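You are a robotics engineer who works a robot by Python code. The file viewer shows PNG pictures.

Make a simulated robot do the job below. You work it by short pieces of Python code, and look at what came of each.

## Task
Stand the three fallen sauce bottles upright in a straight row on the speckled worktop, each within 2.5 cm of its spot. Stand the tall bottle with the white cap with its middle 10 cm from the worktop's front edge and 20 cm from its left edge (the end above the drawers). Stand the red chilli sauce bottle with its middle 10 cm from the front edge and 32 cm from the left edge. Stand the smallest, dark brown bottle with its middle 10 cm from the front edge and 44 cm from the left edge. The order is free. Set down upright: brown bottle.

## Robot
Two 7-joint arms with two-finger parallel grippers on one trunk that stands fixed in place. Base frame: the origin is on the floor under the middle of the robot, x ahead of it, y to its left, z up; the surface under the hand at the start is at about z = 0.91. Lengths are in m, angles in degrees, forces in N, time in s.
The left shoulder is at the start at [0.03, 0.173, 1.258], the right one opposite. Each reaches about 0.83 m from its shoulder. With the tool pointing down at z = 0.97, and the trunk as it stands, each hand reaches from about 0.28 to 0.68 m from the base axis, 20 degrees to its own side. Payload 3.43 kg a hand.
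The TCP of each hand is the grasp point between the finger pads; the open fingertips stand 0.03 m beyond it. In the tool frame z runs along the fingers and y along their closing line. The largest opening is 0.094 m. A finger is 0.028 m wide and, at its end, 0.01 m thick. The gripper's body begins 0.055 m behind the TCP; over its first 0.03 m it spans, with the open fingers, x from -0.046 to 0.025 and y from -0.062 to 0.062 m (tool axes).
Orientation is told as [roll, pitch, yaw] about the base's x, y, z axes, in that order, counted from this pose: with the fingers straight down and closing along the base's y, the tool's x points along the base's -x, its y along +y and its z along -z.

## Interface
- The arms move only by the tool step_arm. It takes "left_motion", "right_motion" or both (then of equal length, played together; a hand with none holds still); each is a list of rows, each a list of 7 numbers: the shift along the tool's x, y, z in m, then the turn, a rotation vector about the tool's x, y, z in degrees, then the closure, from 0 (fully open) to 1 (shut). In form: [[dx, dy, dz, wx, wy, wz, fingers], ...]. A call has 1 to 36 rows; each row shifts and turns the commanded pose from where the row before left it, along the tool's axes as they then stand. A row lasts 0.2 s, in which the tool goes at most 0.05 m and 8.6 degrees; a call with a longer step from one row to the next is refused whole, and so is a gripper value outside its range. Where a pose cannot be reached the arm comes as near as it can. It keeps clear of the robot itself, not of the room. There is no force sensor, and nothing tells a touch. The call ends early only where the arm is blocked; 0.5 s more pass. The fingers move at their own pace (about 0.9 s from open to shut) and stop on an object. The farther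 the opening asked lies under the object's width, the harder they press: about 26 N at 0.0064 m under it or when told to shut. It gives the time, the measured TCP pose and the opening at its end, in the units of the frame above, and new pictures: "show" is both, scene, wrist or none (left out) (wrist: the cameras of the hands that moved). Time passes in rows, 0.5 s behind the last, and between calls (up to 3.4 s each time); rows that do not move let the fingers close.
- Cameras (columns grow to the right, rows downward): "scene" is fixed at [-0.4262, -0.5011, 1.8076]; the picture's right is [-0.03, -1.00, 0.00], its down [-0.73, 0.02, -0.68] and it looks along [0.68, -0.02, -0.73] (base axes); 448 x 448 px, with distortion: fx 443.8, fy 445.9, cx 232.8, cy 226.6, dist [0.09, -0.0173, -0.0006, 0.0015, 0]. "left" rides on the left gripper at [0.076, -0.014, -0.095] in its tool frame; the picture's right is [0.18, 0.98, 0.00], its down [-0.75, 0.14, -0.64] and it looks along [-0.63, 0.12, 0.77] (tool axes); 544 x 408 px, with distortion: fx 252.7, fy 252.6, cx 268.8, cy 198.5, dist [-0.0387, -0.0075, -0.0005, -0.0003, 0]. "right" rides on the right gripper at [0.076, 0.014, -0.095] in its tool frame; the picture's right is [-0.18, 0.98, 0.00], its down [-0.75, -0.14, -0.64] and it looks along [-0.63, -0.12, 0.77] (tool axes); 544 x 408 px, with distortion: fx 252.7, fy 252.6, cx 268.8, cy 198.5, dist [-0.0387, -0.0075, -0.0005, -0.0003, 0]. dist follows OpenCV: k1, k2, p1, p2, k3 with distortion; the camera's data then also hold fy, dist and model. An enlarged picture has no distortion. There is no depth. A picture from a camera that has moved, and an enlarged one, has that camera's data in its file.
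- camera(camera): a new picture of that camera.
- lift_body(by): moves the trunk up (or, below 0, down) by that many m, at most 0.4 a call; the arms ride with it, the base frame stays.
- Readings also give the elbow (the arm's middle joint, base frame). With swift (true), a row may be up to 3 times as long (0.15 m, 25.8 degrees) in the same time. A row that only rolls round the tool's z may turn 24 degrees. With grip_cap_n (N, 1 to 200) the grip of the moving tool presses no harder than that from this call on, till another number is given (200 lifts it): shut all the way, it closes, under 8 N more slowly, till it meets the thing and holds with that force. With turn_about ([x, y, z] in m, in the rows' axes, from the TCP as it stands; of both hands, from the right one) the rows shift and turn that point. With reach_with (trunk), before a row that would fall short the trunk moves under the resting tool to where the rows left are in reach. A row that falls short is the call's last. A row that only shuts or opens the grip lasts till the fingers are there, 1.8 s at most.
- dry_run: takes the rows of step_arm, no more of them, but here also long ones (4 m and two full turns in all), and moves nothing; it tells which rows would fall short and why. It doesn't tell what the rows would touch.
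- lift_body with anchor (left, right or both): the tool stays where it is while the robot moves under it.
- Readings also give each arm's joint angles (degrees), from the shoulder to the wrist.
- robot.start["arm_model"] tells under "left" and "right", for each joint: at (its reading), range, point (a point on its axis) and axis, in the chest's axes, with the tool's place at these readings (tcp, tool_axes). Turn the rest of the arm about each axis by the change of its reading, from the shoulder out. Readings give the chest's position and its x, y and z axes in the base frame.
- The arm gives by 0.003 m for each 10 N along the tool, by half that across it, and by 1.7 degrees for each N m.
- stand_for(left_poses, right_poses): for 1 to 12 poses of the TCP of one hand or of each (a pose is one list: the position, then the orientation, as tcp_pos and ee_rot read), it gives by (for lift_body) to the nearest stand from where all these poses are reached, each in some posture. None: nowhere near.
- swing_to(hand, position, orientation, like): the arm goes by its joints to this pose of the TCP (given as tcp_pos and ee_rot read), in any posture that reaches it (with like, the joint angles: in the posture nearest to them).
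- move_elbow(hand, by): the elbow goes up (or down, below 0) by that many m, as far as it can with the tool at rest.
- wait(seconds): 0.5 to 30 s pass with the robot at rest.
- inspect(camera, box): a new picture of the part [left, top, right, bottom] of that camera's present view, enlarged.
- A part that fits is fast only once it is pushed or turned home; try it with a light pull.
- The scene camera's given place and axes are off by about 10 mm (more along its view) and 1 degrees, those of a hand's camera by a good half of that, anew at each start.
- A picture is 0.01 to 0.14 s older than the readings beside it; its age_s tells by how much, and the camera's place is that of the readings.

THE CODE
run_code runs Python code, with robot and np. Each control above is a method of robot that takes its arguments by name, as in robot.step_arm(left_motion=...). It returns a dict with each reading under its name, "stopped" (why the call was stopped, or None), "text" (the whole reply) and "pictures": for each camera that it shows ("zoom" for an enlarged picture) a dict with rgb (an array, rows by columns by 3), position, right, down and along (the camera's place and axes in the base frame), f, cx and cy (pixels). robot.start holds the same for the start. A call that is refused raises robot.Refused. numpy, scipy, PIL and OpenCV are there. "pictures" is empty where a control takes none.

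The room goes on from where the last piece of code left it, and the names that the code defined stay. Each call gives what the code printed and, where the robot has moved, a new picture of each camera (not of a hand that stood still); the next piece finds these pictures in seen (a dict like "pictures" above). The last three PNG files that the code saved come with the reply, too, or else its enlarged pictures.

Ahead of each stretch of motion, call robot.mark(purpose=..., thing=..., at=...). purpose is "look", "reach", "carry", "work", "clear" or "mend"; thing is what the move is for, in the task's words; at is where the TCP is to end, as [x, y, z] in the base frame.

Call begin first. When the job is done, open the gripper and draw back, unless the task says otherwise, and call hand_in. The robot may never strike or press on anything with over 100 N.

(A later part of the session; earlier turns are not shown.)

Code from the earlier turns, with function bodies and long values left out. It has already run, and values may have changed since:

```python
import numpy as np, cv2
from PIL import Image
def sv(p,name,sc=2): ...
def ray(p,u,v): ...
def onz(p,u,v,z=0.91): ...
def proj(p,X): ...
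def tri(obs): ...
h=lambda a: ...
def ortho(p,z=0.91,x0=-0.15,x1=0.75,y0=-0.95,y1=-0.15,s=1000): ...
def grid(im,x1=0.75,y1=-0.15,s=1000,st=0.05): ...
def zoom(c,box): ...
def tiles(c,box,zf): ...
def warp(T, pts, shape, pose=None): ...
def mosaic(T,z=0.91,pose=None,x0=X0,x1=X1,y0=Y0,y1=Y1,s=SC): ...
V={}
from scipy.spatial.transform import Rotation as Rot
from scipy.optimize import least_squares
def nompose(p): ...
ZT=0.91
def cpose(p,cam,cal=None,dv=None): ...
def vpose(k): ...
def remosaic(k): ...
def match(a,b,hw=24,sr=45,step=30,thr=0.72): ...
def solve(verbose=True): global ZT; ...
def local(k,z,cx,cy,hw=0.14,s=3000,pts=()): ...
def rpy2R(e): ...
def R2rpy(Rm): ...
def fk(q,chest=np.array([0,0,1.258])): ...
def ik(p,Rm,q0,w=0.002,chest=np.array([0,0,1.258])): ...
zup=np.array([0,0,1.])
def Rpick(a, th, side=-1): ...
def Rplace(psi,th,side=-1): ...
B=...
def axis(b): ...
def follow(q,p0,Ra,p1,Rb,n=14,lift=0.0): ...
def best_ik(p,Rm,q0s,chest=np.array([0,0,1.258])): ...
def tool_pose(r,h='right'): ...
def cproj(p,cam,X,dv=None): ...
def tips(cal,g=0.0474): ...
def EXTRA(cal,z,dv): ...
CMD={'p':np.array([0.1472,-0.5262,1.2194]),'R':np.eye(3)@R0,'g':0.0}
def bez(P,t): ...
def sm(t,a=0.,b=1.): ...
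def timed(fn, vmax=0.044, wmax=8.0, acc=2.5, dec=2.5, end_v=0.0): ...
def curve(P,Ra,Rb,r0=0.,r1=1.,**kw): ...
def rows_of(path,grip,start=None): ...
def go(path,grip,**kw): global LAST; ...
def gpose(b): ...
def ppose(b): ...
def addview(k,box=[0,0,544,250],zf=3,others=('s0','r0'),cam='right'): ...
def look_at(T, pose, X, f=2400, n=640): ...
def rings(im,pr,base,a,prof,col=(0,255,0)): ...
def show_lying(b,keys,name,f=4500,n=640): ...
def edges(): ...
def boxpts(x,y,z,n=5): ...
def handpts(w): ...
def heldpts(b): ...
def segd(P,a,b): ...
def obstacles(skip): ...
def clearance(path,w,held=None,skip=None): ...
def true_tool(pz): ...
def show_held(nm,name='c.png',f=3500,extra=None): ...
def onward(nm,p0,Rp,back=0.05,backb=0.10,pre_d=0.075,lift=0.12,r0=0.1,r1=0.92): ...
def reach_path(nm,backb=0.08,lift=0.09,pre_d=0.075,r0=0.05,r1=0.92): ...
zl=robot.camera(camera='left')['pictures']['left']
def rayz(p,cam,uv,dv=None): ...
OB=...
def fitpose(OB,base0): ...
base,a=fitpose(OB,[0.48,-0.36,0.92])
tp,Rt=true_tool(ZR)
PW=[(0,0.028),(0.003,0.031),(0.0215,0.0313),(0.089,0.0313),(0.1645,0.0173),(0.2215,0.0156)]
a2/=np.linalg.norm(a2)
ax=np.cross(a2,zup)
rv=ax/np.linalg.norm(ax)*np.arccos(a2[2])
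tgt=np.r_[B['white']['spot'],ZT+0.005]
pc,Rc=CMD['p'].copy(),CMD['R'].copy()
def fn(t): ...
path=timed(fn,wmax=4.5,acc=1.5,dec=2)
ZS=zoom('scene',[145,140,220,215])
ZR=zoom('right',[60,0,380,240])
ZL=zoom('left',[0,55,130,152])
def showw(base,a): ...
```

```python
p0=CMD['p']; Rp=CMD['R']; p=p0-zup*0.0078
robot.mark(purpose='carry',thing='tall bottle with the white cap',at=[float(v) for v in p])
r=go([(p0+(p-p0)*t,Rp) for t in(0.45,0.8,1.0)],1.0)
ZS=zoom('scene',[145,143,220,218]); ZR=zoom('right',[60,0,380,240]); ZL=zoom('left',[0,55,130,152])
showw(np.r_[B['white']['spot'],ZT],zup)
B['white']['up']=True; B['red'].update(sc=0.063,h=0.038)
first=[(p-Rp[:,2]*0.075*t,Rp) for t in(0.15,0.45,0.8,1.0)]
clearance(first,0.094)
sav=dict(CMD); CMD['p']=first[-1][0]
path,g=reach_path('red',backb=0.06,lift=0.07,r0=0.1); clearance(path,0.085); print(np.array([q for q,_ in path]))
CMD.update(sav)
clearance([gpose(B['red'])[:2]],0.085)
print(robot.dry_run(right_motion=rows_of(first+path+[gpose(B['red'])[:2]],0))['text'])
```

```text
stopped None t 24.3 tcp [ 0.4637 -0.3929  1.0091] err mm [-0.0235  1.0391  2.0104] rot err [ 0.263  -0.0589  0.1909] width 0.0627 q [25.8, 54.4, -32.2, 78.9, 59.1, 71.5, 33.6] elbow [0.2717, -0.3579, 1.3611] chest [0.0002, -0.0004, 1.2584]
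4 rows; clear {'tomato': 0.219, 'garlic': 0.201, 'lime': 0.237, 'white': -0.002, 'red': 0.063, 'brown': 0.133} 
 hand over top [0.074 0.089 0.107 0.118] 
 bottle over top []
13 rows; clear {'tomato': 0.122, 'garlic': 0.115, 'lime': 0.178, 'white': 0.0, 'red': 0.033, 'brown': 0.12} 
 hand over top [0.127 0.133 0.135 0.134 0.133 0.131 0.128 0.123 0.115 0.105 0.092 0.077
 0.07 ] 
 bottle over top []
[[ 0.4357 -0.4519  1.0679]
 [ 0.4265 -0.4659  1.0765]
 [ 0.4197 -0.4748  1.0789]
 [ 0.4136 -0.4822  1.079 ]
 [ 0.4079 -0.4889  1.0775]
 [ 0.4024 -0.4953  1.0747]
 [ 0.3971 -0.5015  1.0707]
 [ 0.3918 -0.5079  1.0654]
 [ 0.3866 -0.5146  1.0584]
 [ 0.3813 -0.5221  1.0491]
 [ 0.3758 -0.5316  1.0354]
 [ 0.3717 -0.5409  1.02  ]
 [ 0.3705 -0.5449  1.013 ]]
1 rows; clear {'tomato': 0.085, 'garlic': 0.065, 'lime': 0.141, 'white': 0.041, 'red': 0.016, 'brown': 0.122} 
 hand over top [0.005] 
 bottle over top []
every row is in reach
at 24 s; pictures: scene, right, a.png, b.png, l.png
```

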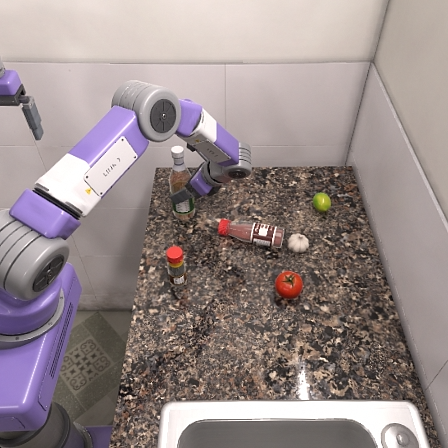

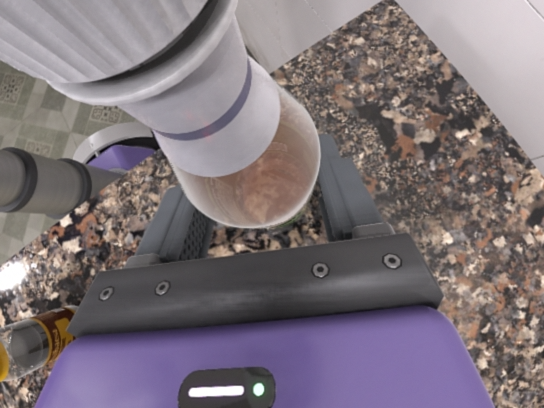

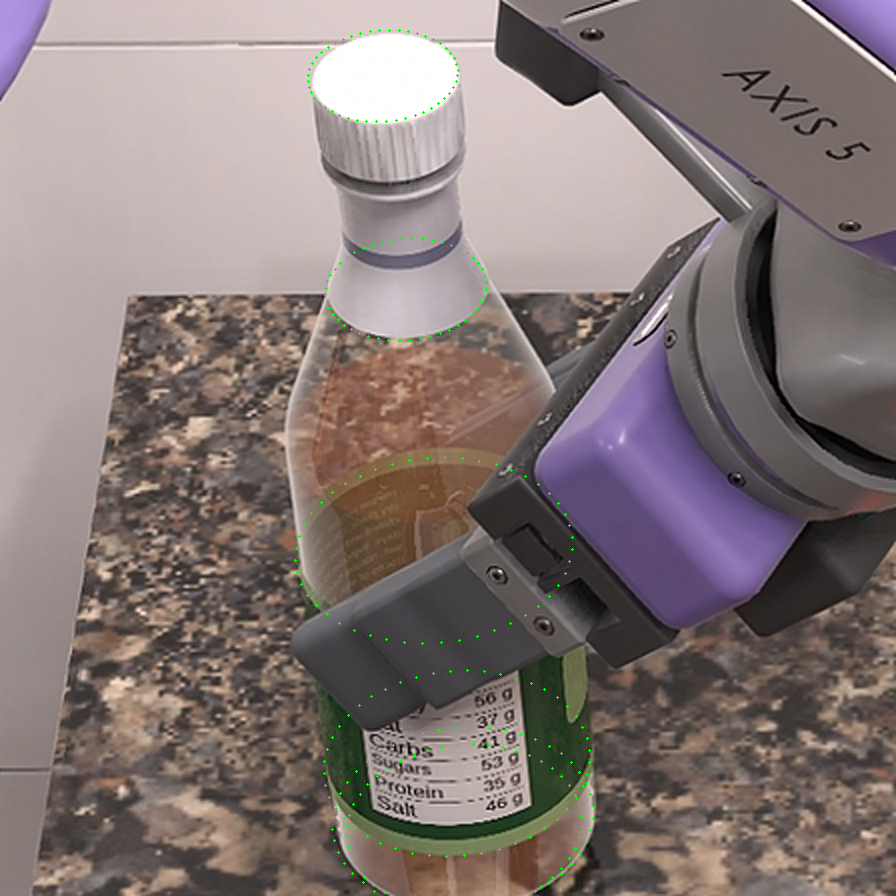

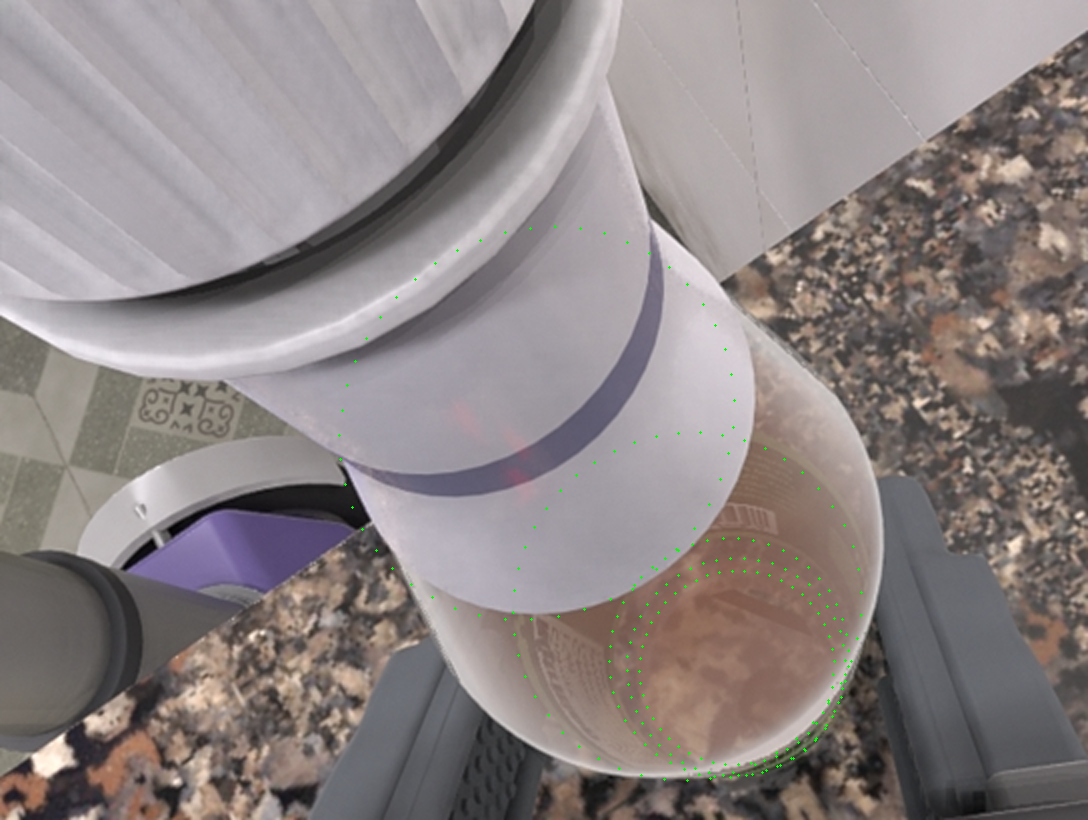

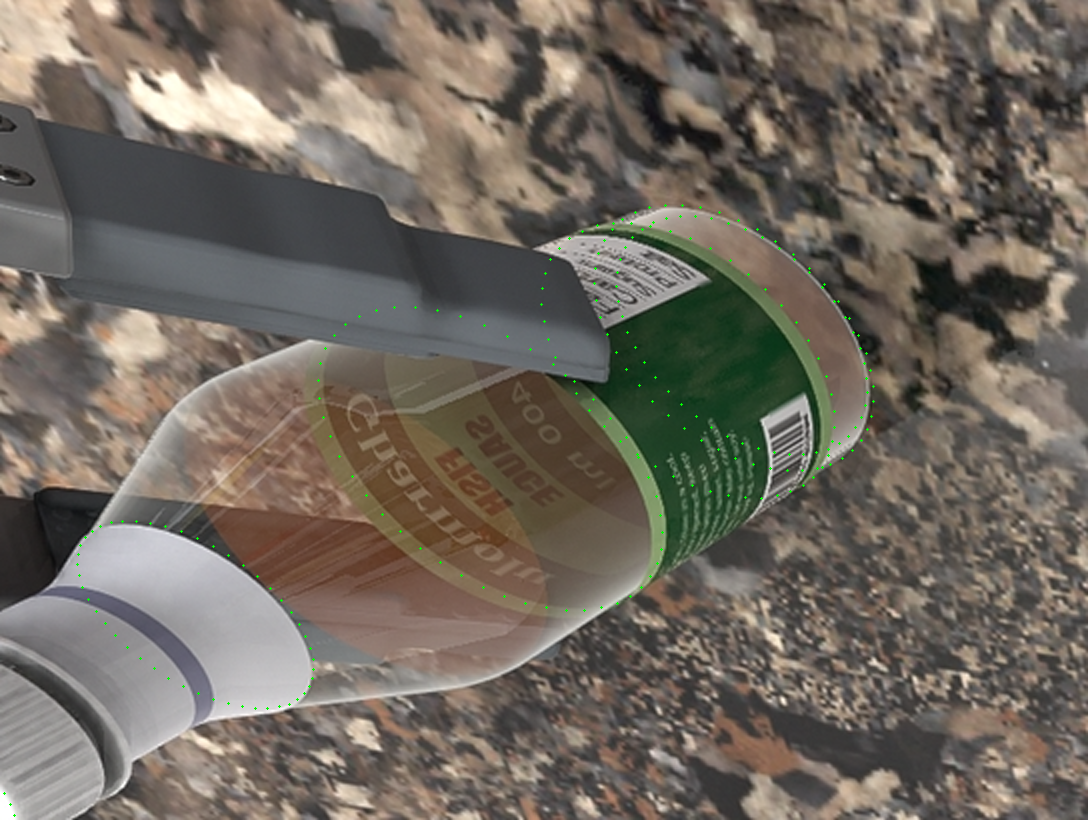

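```python
g,Rg,_,_=gpose(B['red']); pre=g-Rg[:,2]*0.06
p=CMD['p'];Rp=CMD['R']; back=-Rp[:,2].copy(); back[2]*=0.6; back/=np.linalg.norm(back)
first=[(p+back*0.07*t,Rp) for t in(0.15,0.45,0.8,1.0)]; clearance(first,0.094); p1=first[-1][0]
for c2,r0 in(([0.355,-0.55,1.06],0.1),([0.35,-0.56,1.06],0.2),([0.355,-0.555,1.06],0.25)):
    path=curve([p1,p1+back*0.06,c2,pre],Rp,Rg,r0,0.97,acc=1.5); clearance(path,0.085)
print(np.array([q for q,_ in path]))
print(robot.dry_run(right_motion=rows_of(first+path+[(g,Rg)],0))['text'])
```

```text
4 rows; clear {'tomato': 0.203, 'garlic': 0.187, 'lime': 0.223, 'white': -0.004, 'red': 0.06, 'brown': 0.133} 
 hand over top [0.071 0.081 0.094 0.101] 
 bottle over top []
12 rows; clear {'tomato': 0.112, 'garlic': 0.103, 'lime': 0.169, 'white': 0.017, 'red': 0.025, 'brown': 0.12} 
 hand over top [0.107 0.113 0.113 0.113 0.111 0.109 0.106 0.099 0.089 0.077 0.064 0.057] 
 bottle over top []
13 rows; clear {'tomato': 0.112, 'garlic': 0.103, 'lime': 0.169, 'white': 0.017, 'red': 0.025, 'brown': 0.12} 
 hand over top [0.107 0.115 0.114 0.113 0.111 0.108 0.106 0.102 0.094 0.086 0.074 0.064
 0.057] 
 bottle over top []
13 rows; clear {'tomato': 0.112, 'garlic': 0.103, 'lime': 0.169, 'white': 0.017, 'red': 0.025, 'brown': 0.12} 
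 hand over top [0.107 0.115 0.114 0.112 0.11  0.107 0.104 0.1   0.093 0.085 0.074 0.064
 0.057] 
 bottle over top []
[[ 0.4319 -0.4599  1.0484]
 [ 0.4122 -0.49    1.0574]
 [ 0.4025 -0.5029  1.0578]
 [ 0.3951 -0.5124  1.0566]
 [ 0.3888 -0.5203  1.0544]
 [ 0.3833 -0.5272  1.0514]
 [ 0.3785 -0.5333  1.0475]
 [ 0.3743 -0.5387  1.0426]
 [ 0.3707 -0.5436  1.0365]
 [ 0.368  -0.5478  1.0286]
 [ 0.3667 -0.5511  1.0174]
 [ 0.3674 -0.5522  1.007 ]
 [ 0.3686 -0.5522  1.    ]]
every row is in reach
at 24 s; pictures: scene
```

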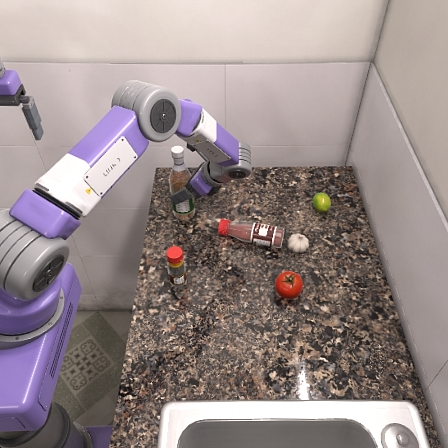

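```python
robot.mark(purpose='clear',thing='tall bottle with the white cap',at=[float(v) for v in p1])
r=go([(p,Rp)]+first,0.0)
if r['stopped'] is None and r['right_width']>0.085:
    path=curve([p1,p1+back*0.06,[0.355,-0.553,1.06],pre],Rp,Rg,0.15,0.97,acc=1.5)
    robot.mark(purpose='reach',thing='red chilli sauce bottle',at=[float(v) for v in g])
    r=go(path,0.1)
    V['r4']=dict(cam='right',T=tiles('right',[100,0,450,250],3)); V['s3']=dict(cam='scene',T=tiles('scene',[140,130,320,300],5))
    show_lying(B['red'],['s3','r4'],'a.png',f=3500,n=800)
    print(true_tool(V['r4']['T'][0])[0]-CMD['p'])
```

```text
stopped None t 26.4 tcp [ 0.4369 -0.4477  1.0421] err mm [-0.8933  0.9984 -0.0474] rot err [ 0.263  -0.0589  0.1909] width 0.0937 q [30.9, 51.8, -34.1, 73.5, 55.3, 79.3, 34.9] elbow [0.2522, -0.3793, 1.3701] chest [0.0005, -0.0006, 1.2583]
stopped None t 29.4 tcp [ 0.3708 -0.5519  0.9991] err mm [ 2.1531  0.2843 -0.9315] rot err [-0.1105 -0.4187  0.0117] width 0.0848 q [-3.2, 65.2, -67.6, 96.4, 31.4, 21.9, 49.8] elbow [0.3313, -0.2306, 1.3691] chest [0.0002, 0.0001, 1.2572]
[ 0.0028 -0.0004 -0.0013]
at 29 s; pictures: scene, right, a.png
```

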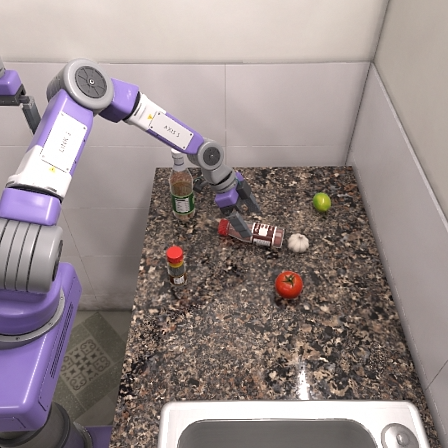

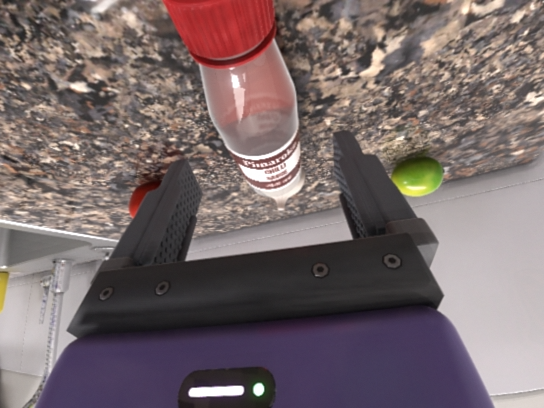

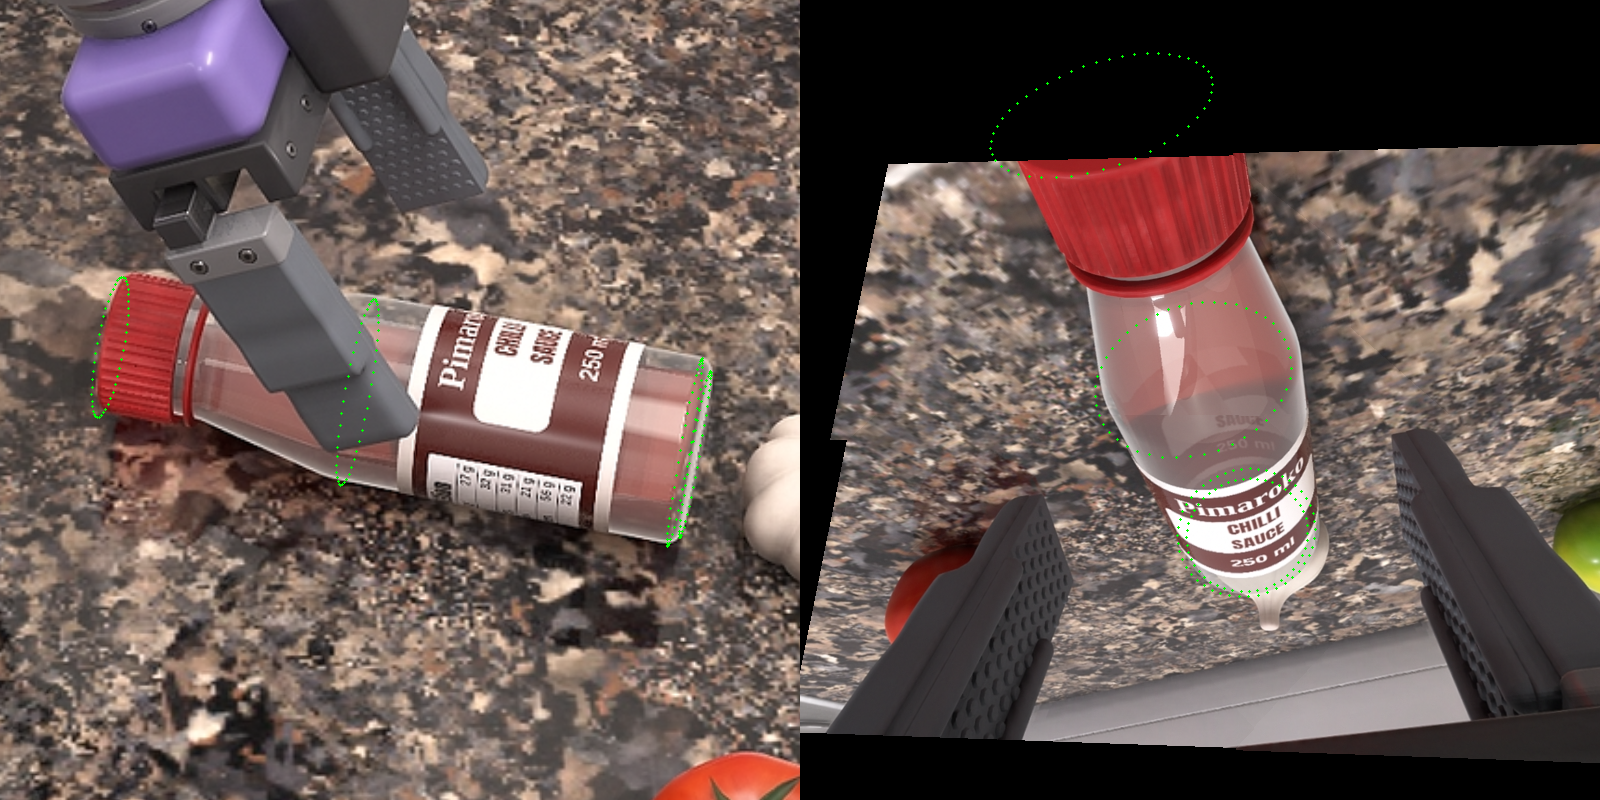

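```python
B['red'].update(h=0.039)
g,Rg,off,s=gpose(B['red']); print(g,off,s)
path=curve([CMD['p'],g],CMD['R'],Rg,vmax=0.03,acc=1.5,dec=2.5)
n=len(path); path=path+[path[-1]]
robot.mark(purpose='reach',thing='red chilli sauce bottle',at=[float(v) for v in g])
r=go(path,[0.1]*n+[1.0])
H0=zoom('right',[150,0,390,240]); tg,Rtg=true_tool(H0); print(tg,tg-g)
B['red']['psi']=85
p,Rp=ppose(B['red']); pre=p+zup*0.012
path=curve([g,g+zup*0.11+np.array([-0.015,0,0]),pre+zup*0.06+np.array([-0.005,-0.03,0]),pre],CMD['R'],Rp,0.1,0.88,wmax=7.5)
clearance(path,0.056,'red'); print(robot.dry_run(right_motion=rows_of(path+[(p,Rp),(p-Rp[:,2]*0.1,Rp)],1))['text'])
clearance([(p-Rp[:,2]*t,Rp) for t in(0,0.03,0.06,0.1)],0.085,skip='red')
```

```text
[ 0.3612 -0.5806  0.9491] 0.012 0.06992820323027552
stopped None t 31.8 tcp [ 0.361  -0.5809  0.9486] err mm [-0.1997 -0.2511 -0.47  ] rot err [-0.2068 -0.3931  0.1121] width 0.0561 q [6.0, 69.4, -62.5, 90.0, 32.7, 18.4, 48.8] elbow [0.3313, -0.2659, 1.3279] chest [0.0002, 0.0002, 1.2572]
[ 0.3624 -0.5807  0.9478] [ 0.0012 -0.0001 -0.0013]
16 rows; clear {'tomato': 0.085, 'garlic': 0.015, 'lime': 0.136, 'white': 0.043, 'brown': 0.053} 
 hand over top [0.015 0.039 0.058 0.07  0.079 0.086 0.089 0.09  0.09  0.09  0.09  0.088
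 0.084 0.077 0.062 0.055] 
 bottle over top [0.009 0.032 0.044 0.048 0.049 0.049 0.048 0.047 0.046 0.045 0.043 0.042
 0.039 0.034 0.019 0.012]
every row is in reach
4 rows; clear {'tomato': 0.108, 'garlic': 0.113, 'lime': 0.188, 'white': 0.034, 'brown': 0.044} 
 hand over top [0.043 0.058 0.073 0.093] 
 bottle over top []
at 32 s; pictures: scene, right, 158_zoom.png
```

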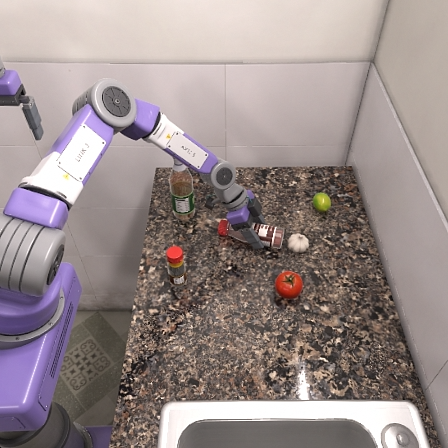

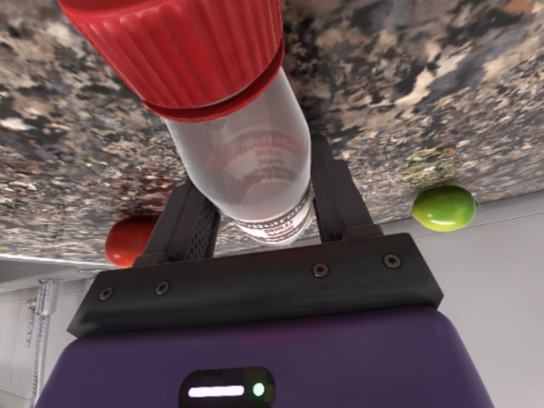

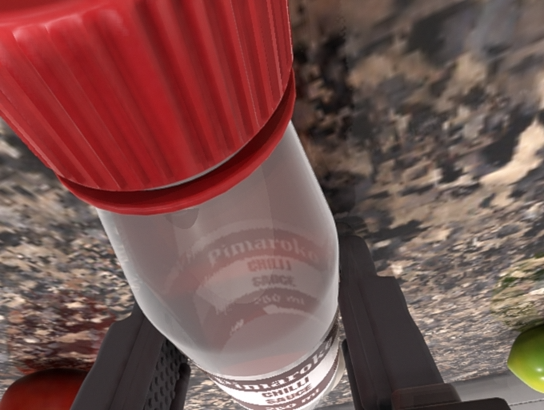

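```python
pre=p+zup*0.013
path=curve([g,g+zup*0.115+np.array([-0.008,0.015,0]),pre+zup*0.06+np.array([-0.005,-0.03,0]),pre],CMD['R'],Rp,0.1,0.88,wmax=7.5)
clearance(path,0.056,'red')
robot.mark(purpose='carry',thing='red chilli sauce bottle',at=[float(v) for v in p])
r=go(path,1.0)
H1=zoom('right',[150,0,390,240])
show_held('red',f=4200)
Image.open('c.png').resize((2000,int(800*2000/Image.open('c.png').width))).save('c2.png')
Image.fromarray(np.hstack([H0['rgb'],H1['rgb']]).astype(np.uint8)).save('h.png')
```

```text
16 rows; clear {'tomato': 0.085, 'garlic': 0.016, 'lime': 0.136, 'white': 0.038, 'brown': 0.053} 
 hand over top [0.015 0.039 0.06  0.072 0.082 0.089 0.091 0.092 0.093 0.093 0.091 0.089
 0.086 0.078 0.063 0.056] 
 bottle over top [0.009 0.032 0.045 0.05  0.051 0.051 0.051 0.049 0.048 0.047 0.045 0.043
 0.041 0.035 0.02  0.013]
stopped None t 35.5 tcp [ 0.3487 -0.3922  0.9918] err mm [-0.2541 -0.2457 -1.1982] rot err [0.0043 0.0498 0.2866] width 0.0561 q [37.9, 57.7, -27.9, 78.9, 44.7, 88.9, 14.6] elbow [0.2491, -0.4025, 1.3303] chest [0.0003, -0.0, 1.2572]
tcp by cam [ 0.3489 -0.3915  0.9916] base [ 0.3497 -0.3794  0.9217] gap 0.011620974006280704 axis [ 0.0027 -0.0019  1.    ]
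at 35 s; pictures: scene, right, c2.png, h.png
```

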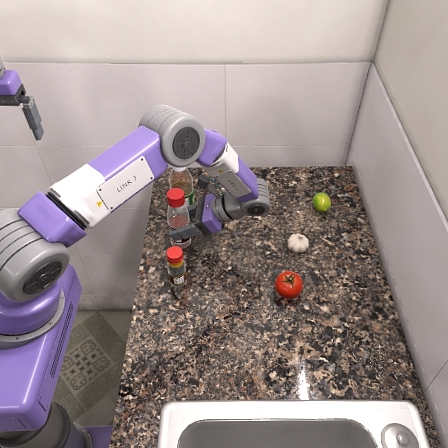

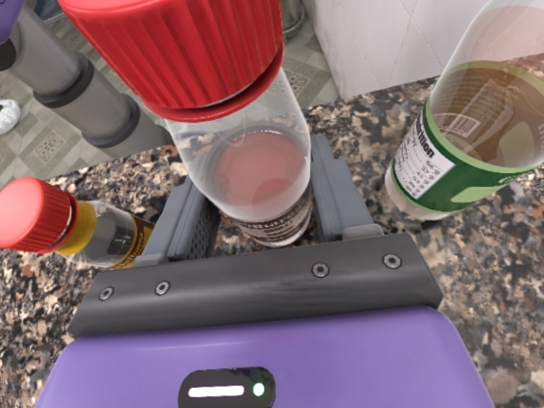

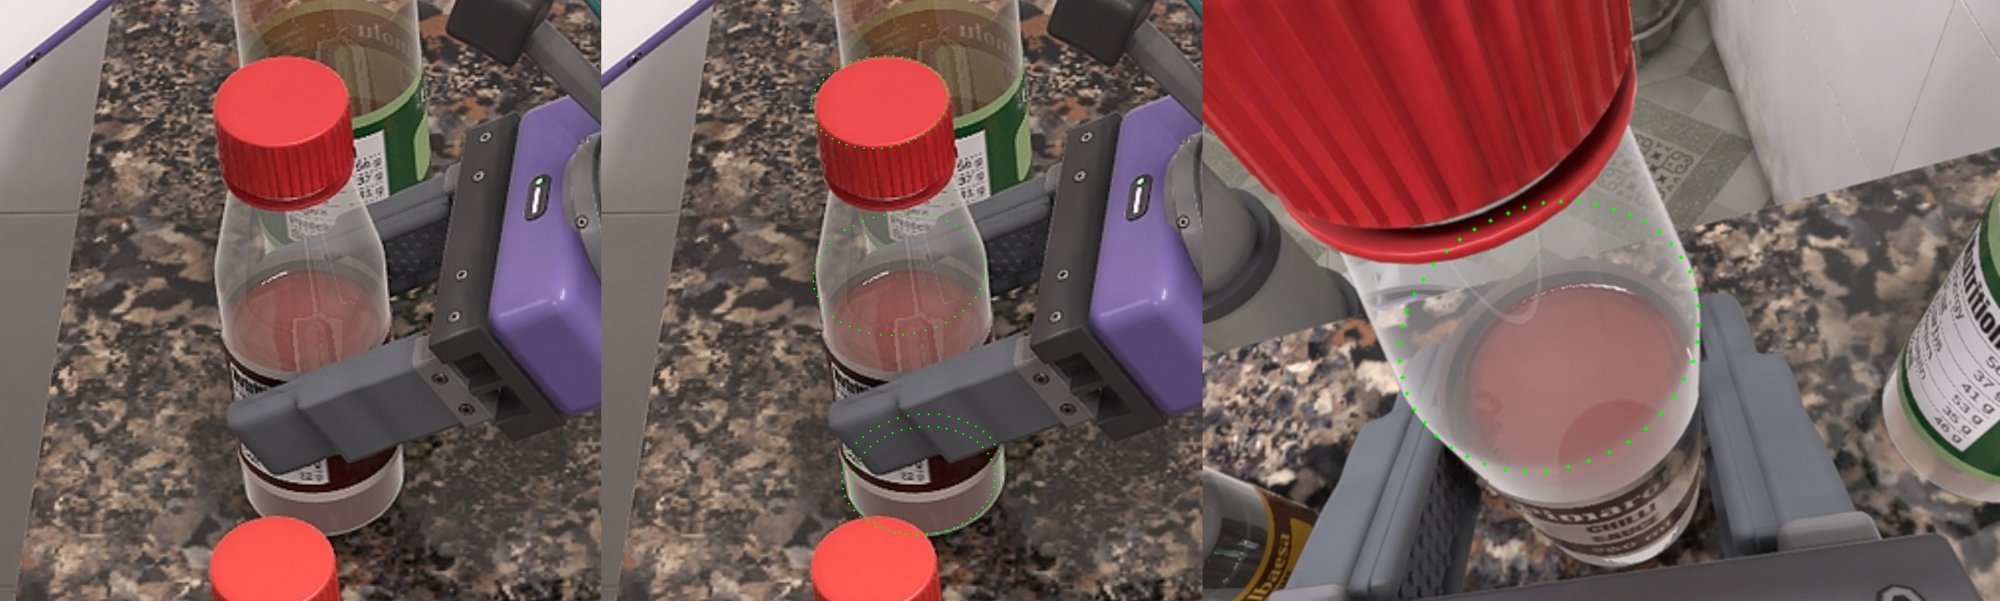

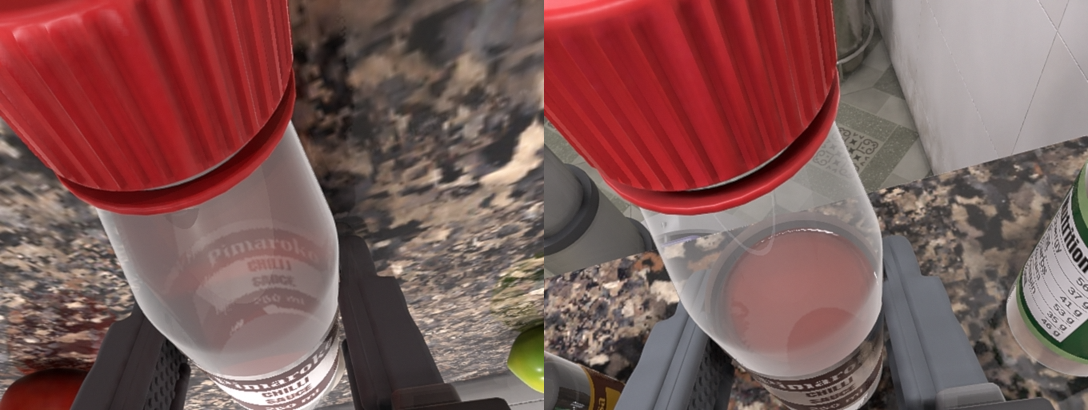

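```python
p0=CMD['p']; Rp=CMD['R']; p=p0-zup*0.0130
robot.mark(purpose='carry',thing='red chilli sauce bottle',at=[float(v) for v in p])
r=go([(p0+(p-p0)*t,Rp) for t in(0.4,0.75,0.93,1.0)],1.0)
show_held('red',f=4200)
tp,Rt=true_tool(zoom('right',[150,0,390,240])); _,bb,aa=heldpts(B['red']); gap=(tp+Rt@bb)[2]-ZT
B['red']['up']=True
end=p+np.array([-0.012,-0.125,0.115])
path=curve([p,p-Rp[:,2]*0.10,end],Rp,Rp,vmax=0.035,acc=2,dec=2); clearance(path,0.085)
dr=robot.dry_run(right_motion=rows_of(path,0.1))['text']; print(dr,gap)
if r['stopped'] is None and gap<0.0012 and 'every row' in dr:
    robot.mark(purpose='clear',thing='red chilli sauce bottle',at=[float(v) for v in end])
    r=go([(p,Rp)]+path,0.0)
```

```text
stopped None t 36.6 tcp [ 0.3486 -0.3916  0.9813] err mm [-0.3541  0.3543  1.3018] rot err [-0.0042 -0.0498  0.2134] width 0.0561 q [38.6, 59.4, -27.5, 77.3, 45.0, 88.6, 14.5] elbow [0.2478, -0.4061, 1.3199] chest [0.0, 0.0003, 1.2573]
tcp by cam [ 0.3502 -0.3915  0.9807] base [ 0.3512 -0.3795  0.9107] gap 0.0006778332425574352 axis [ 0.0003 -0.0016  1.    ]
7 rows; clear {'tomato': 0.114, 'garlic': 0.114, 'lime': 0.197, 'white': 0.034, 'red': 0.016, 'brown': 0.044} 
 hand over top [0.047 0.061 0.081 0.104 0.13  0.151 0.158] 
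 bottle over top []
every row is in reach 0.0006778332425574352
stopped None t 39.3 tcp [ 0.3364 -0.5166  1.0938] err mm [-0.5541  0.3543 -1.1982] rot err [-0.0042 -0.0498  0.3134] width 0.094 q [50.0, 58.6, -27.8, 45.5, 42.5, 115.6, 26.8] elbow [0.2036, -0.4422, 1.3108] chest [0.0002, 0.0003, 1.2572]
at 39 s; pictures: scene, right
```

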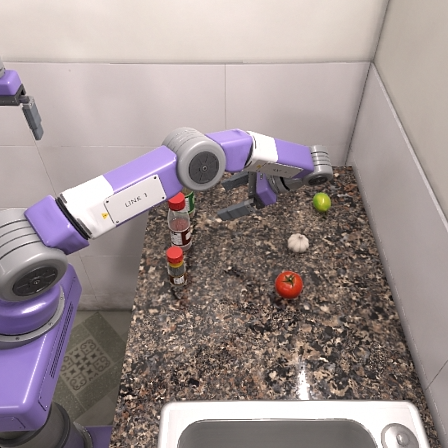

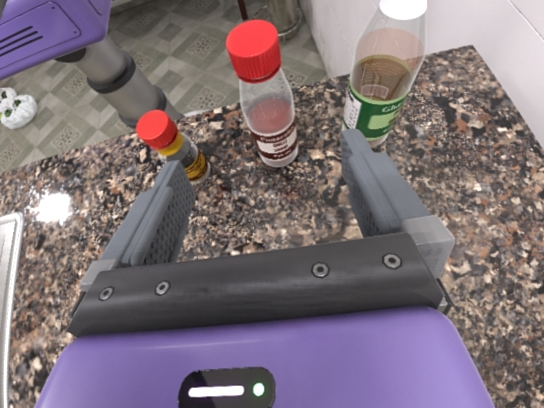

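```python
addview('r5',box=[0,0,544,290])
print(edges())
V['s5']=dict(cam='scene',T=tiles('scene',[140,160,345,310],5))
ims=[]
for k,f,X in(('r5',2000,[0.36,-0.38,0.99]),('s5',2600,[0.33,-0.38,0.97])):
    im,pr=look_at(V[k]['T'],vpose(k),np.array(X),f,1000)
    for nm,b in B.items():
        L=np.linalg.norm(b['cap']-b['base']); rings(im,pr,np.r_[b['spot'],ZT],zup,[(0.003,b['r']),(L,b['rc'])])
    ims.append(im)
Image.fromarray(np.hstack(ims)).save('a.png')
Image.fromarray(np.hstack([mosaic(V[k]['T'],ZT,vpose(k),0.12,0.6,-0.86,-0.58,1800)[0] for k in('s0','s5')])).save('b.png')
```

```text
s0 r0 423 rms mm 0.09493314073946979
s0 l0 102 rms mm 0.050992619702023005
r0 l0 48 rms mm 0.10287381775885628
s0 r1 328 rms mm 0.09508571487166943
r0 r1 221 rms mm 0.10083735147278837
s0 r2 137 rms mm 0.08123147509415848
r0 r2 46 rms mm 0.1218830986114157
s0 r3 170 rms mm 0.10051721214045653
r0 r3 104 rms mm 0.11412907303202727
s0 r5 187 rms mm 0.10071785289508618
r0 r5 97 rms mm 0.13357324086674524
scene [ 2.2989  1.8558 -5.2974] [ 0.3547 -0.3585 -0.7187] sd [0.9086 0.7622 1.4505] [0.0313 0.0473 0.0429]
left [-1.4403 -2.3329 -0.093 ] [ 0.1614 -0.5127 -0.1761] sd [1.1386 1.4191 1.1304] [0.1309 0.1293 0.1262]
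right [ 3.6641  0.5838 -8.0834] [0.4674 0.015  0.5347] sd [0.2732 0.3931 0.4623] [0.0475 0.0526 0.057 ]
ZT 0.9100419921519196 0.000476053389484118
(array([-0.2792, -0.2792, -0.2792, -0.2792]), np.float64(0.66975))
at 39 s; pictures: a.png, b.png
```

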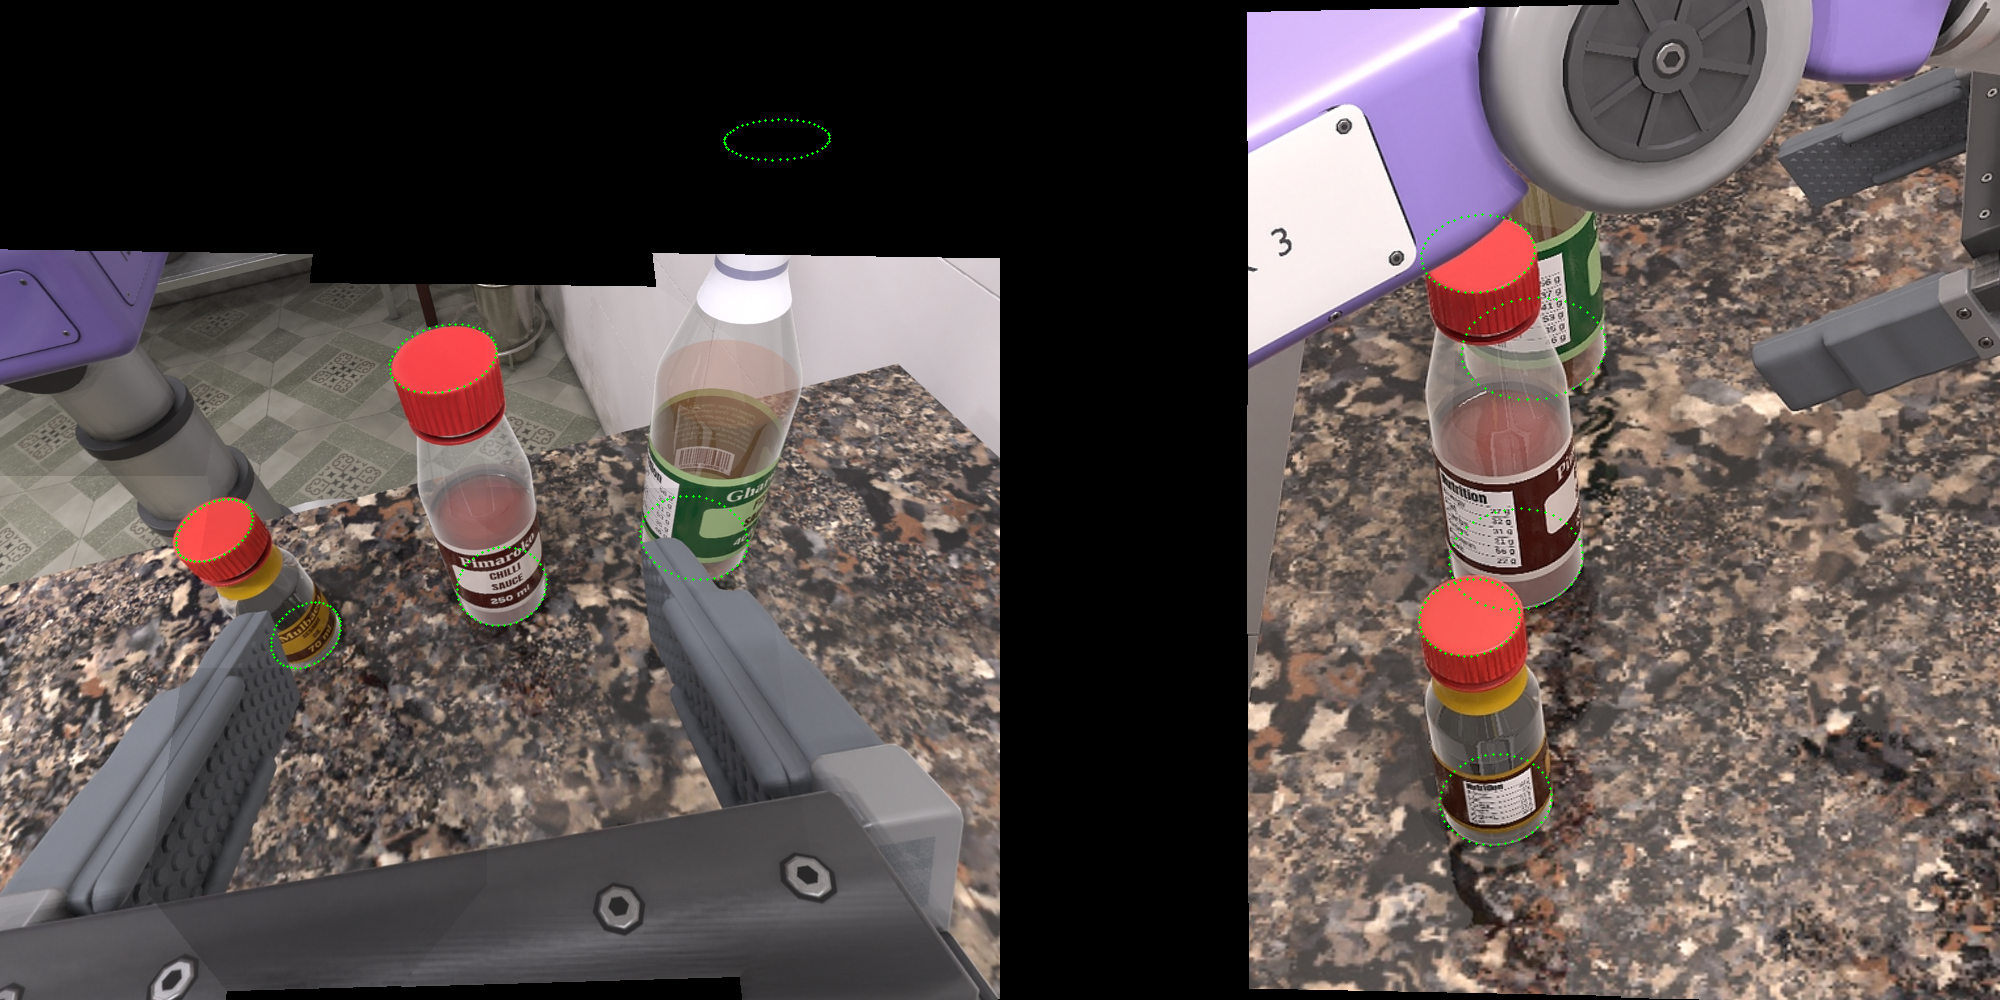

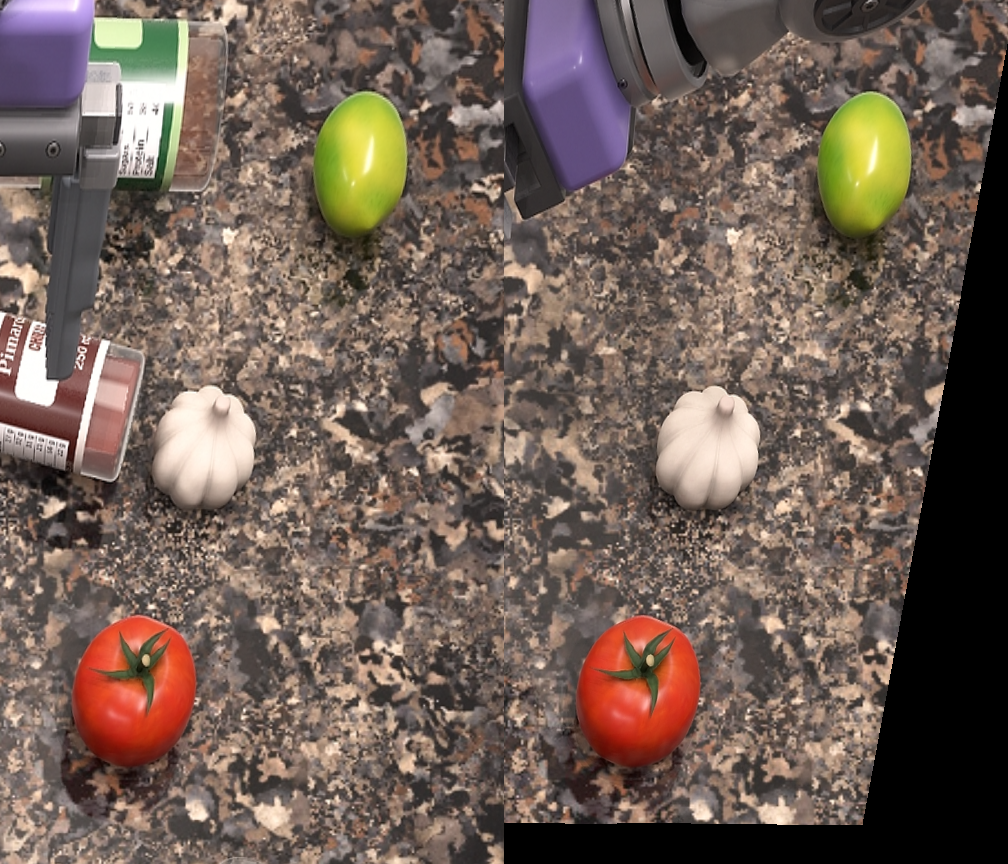

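Request:
hand_in()

```text
Handed in.
```

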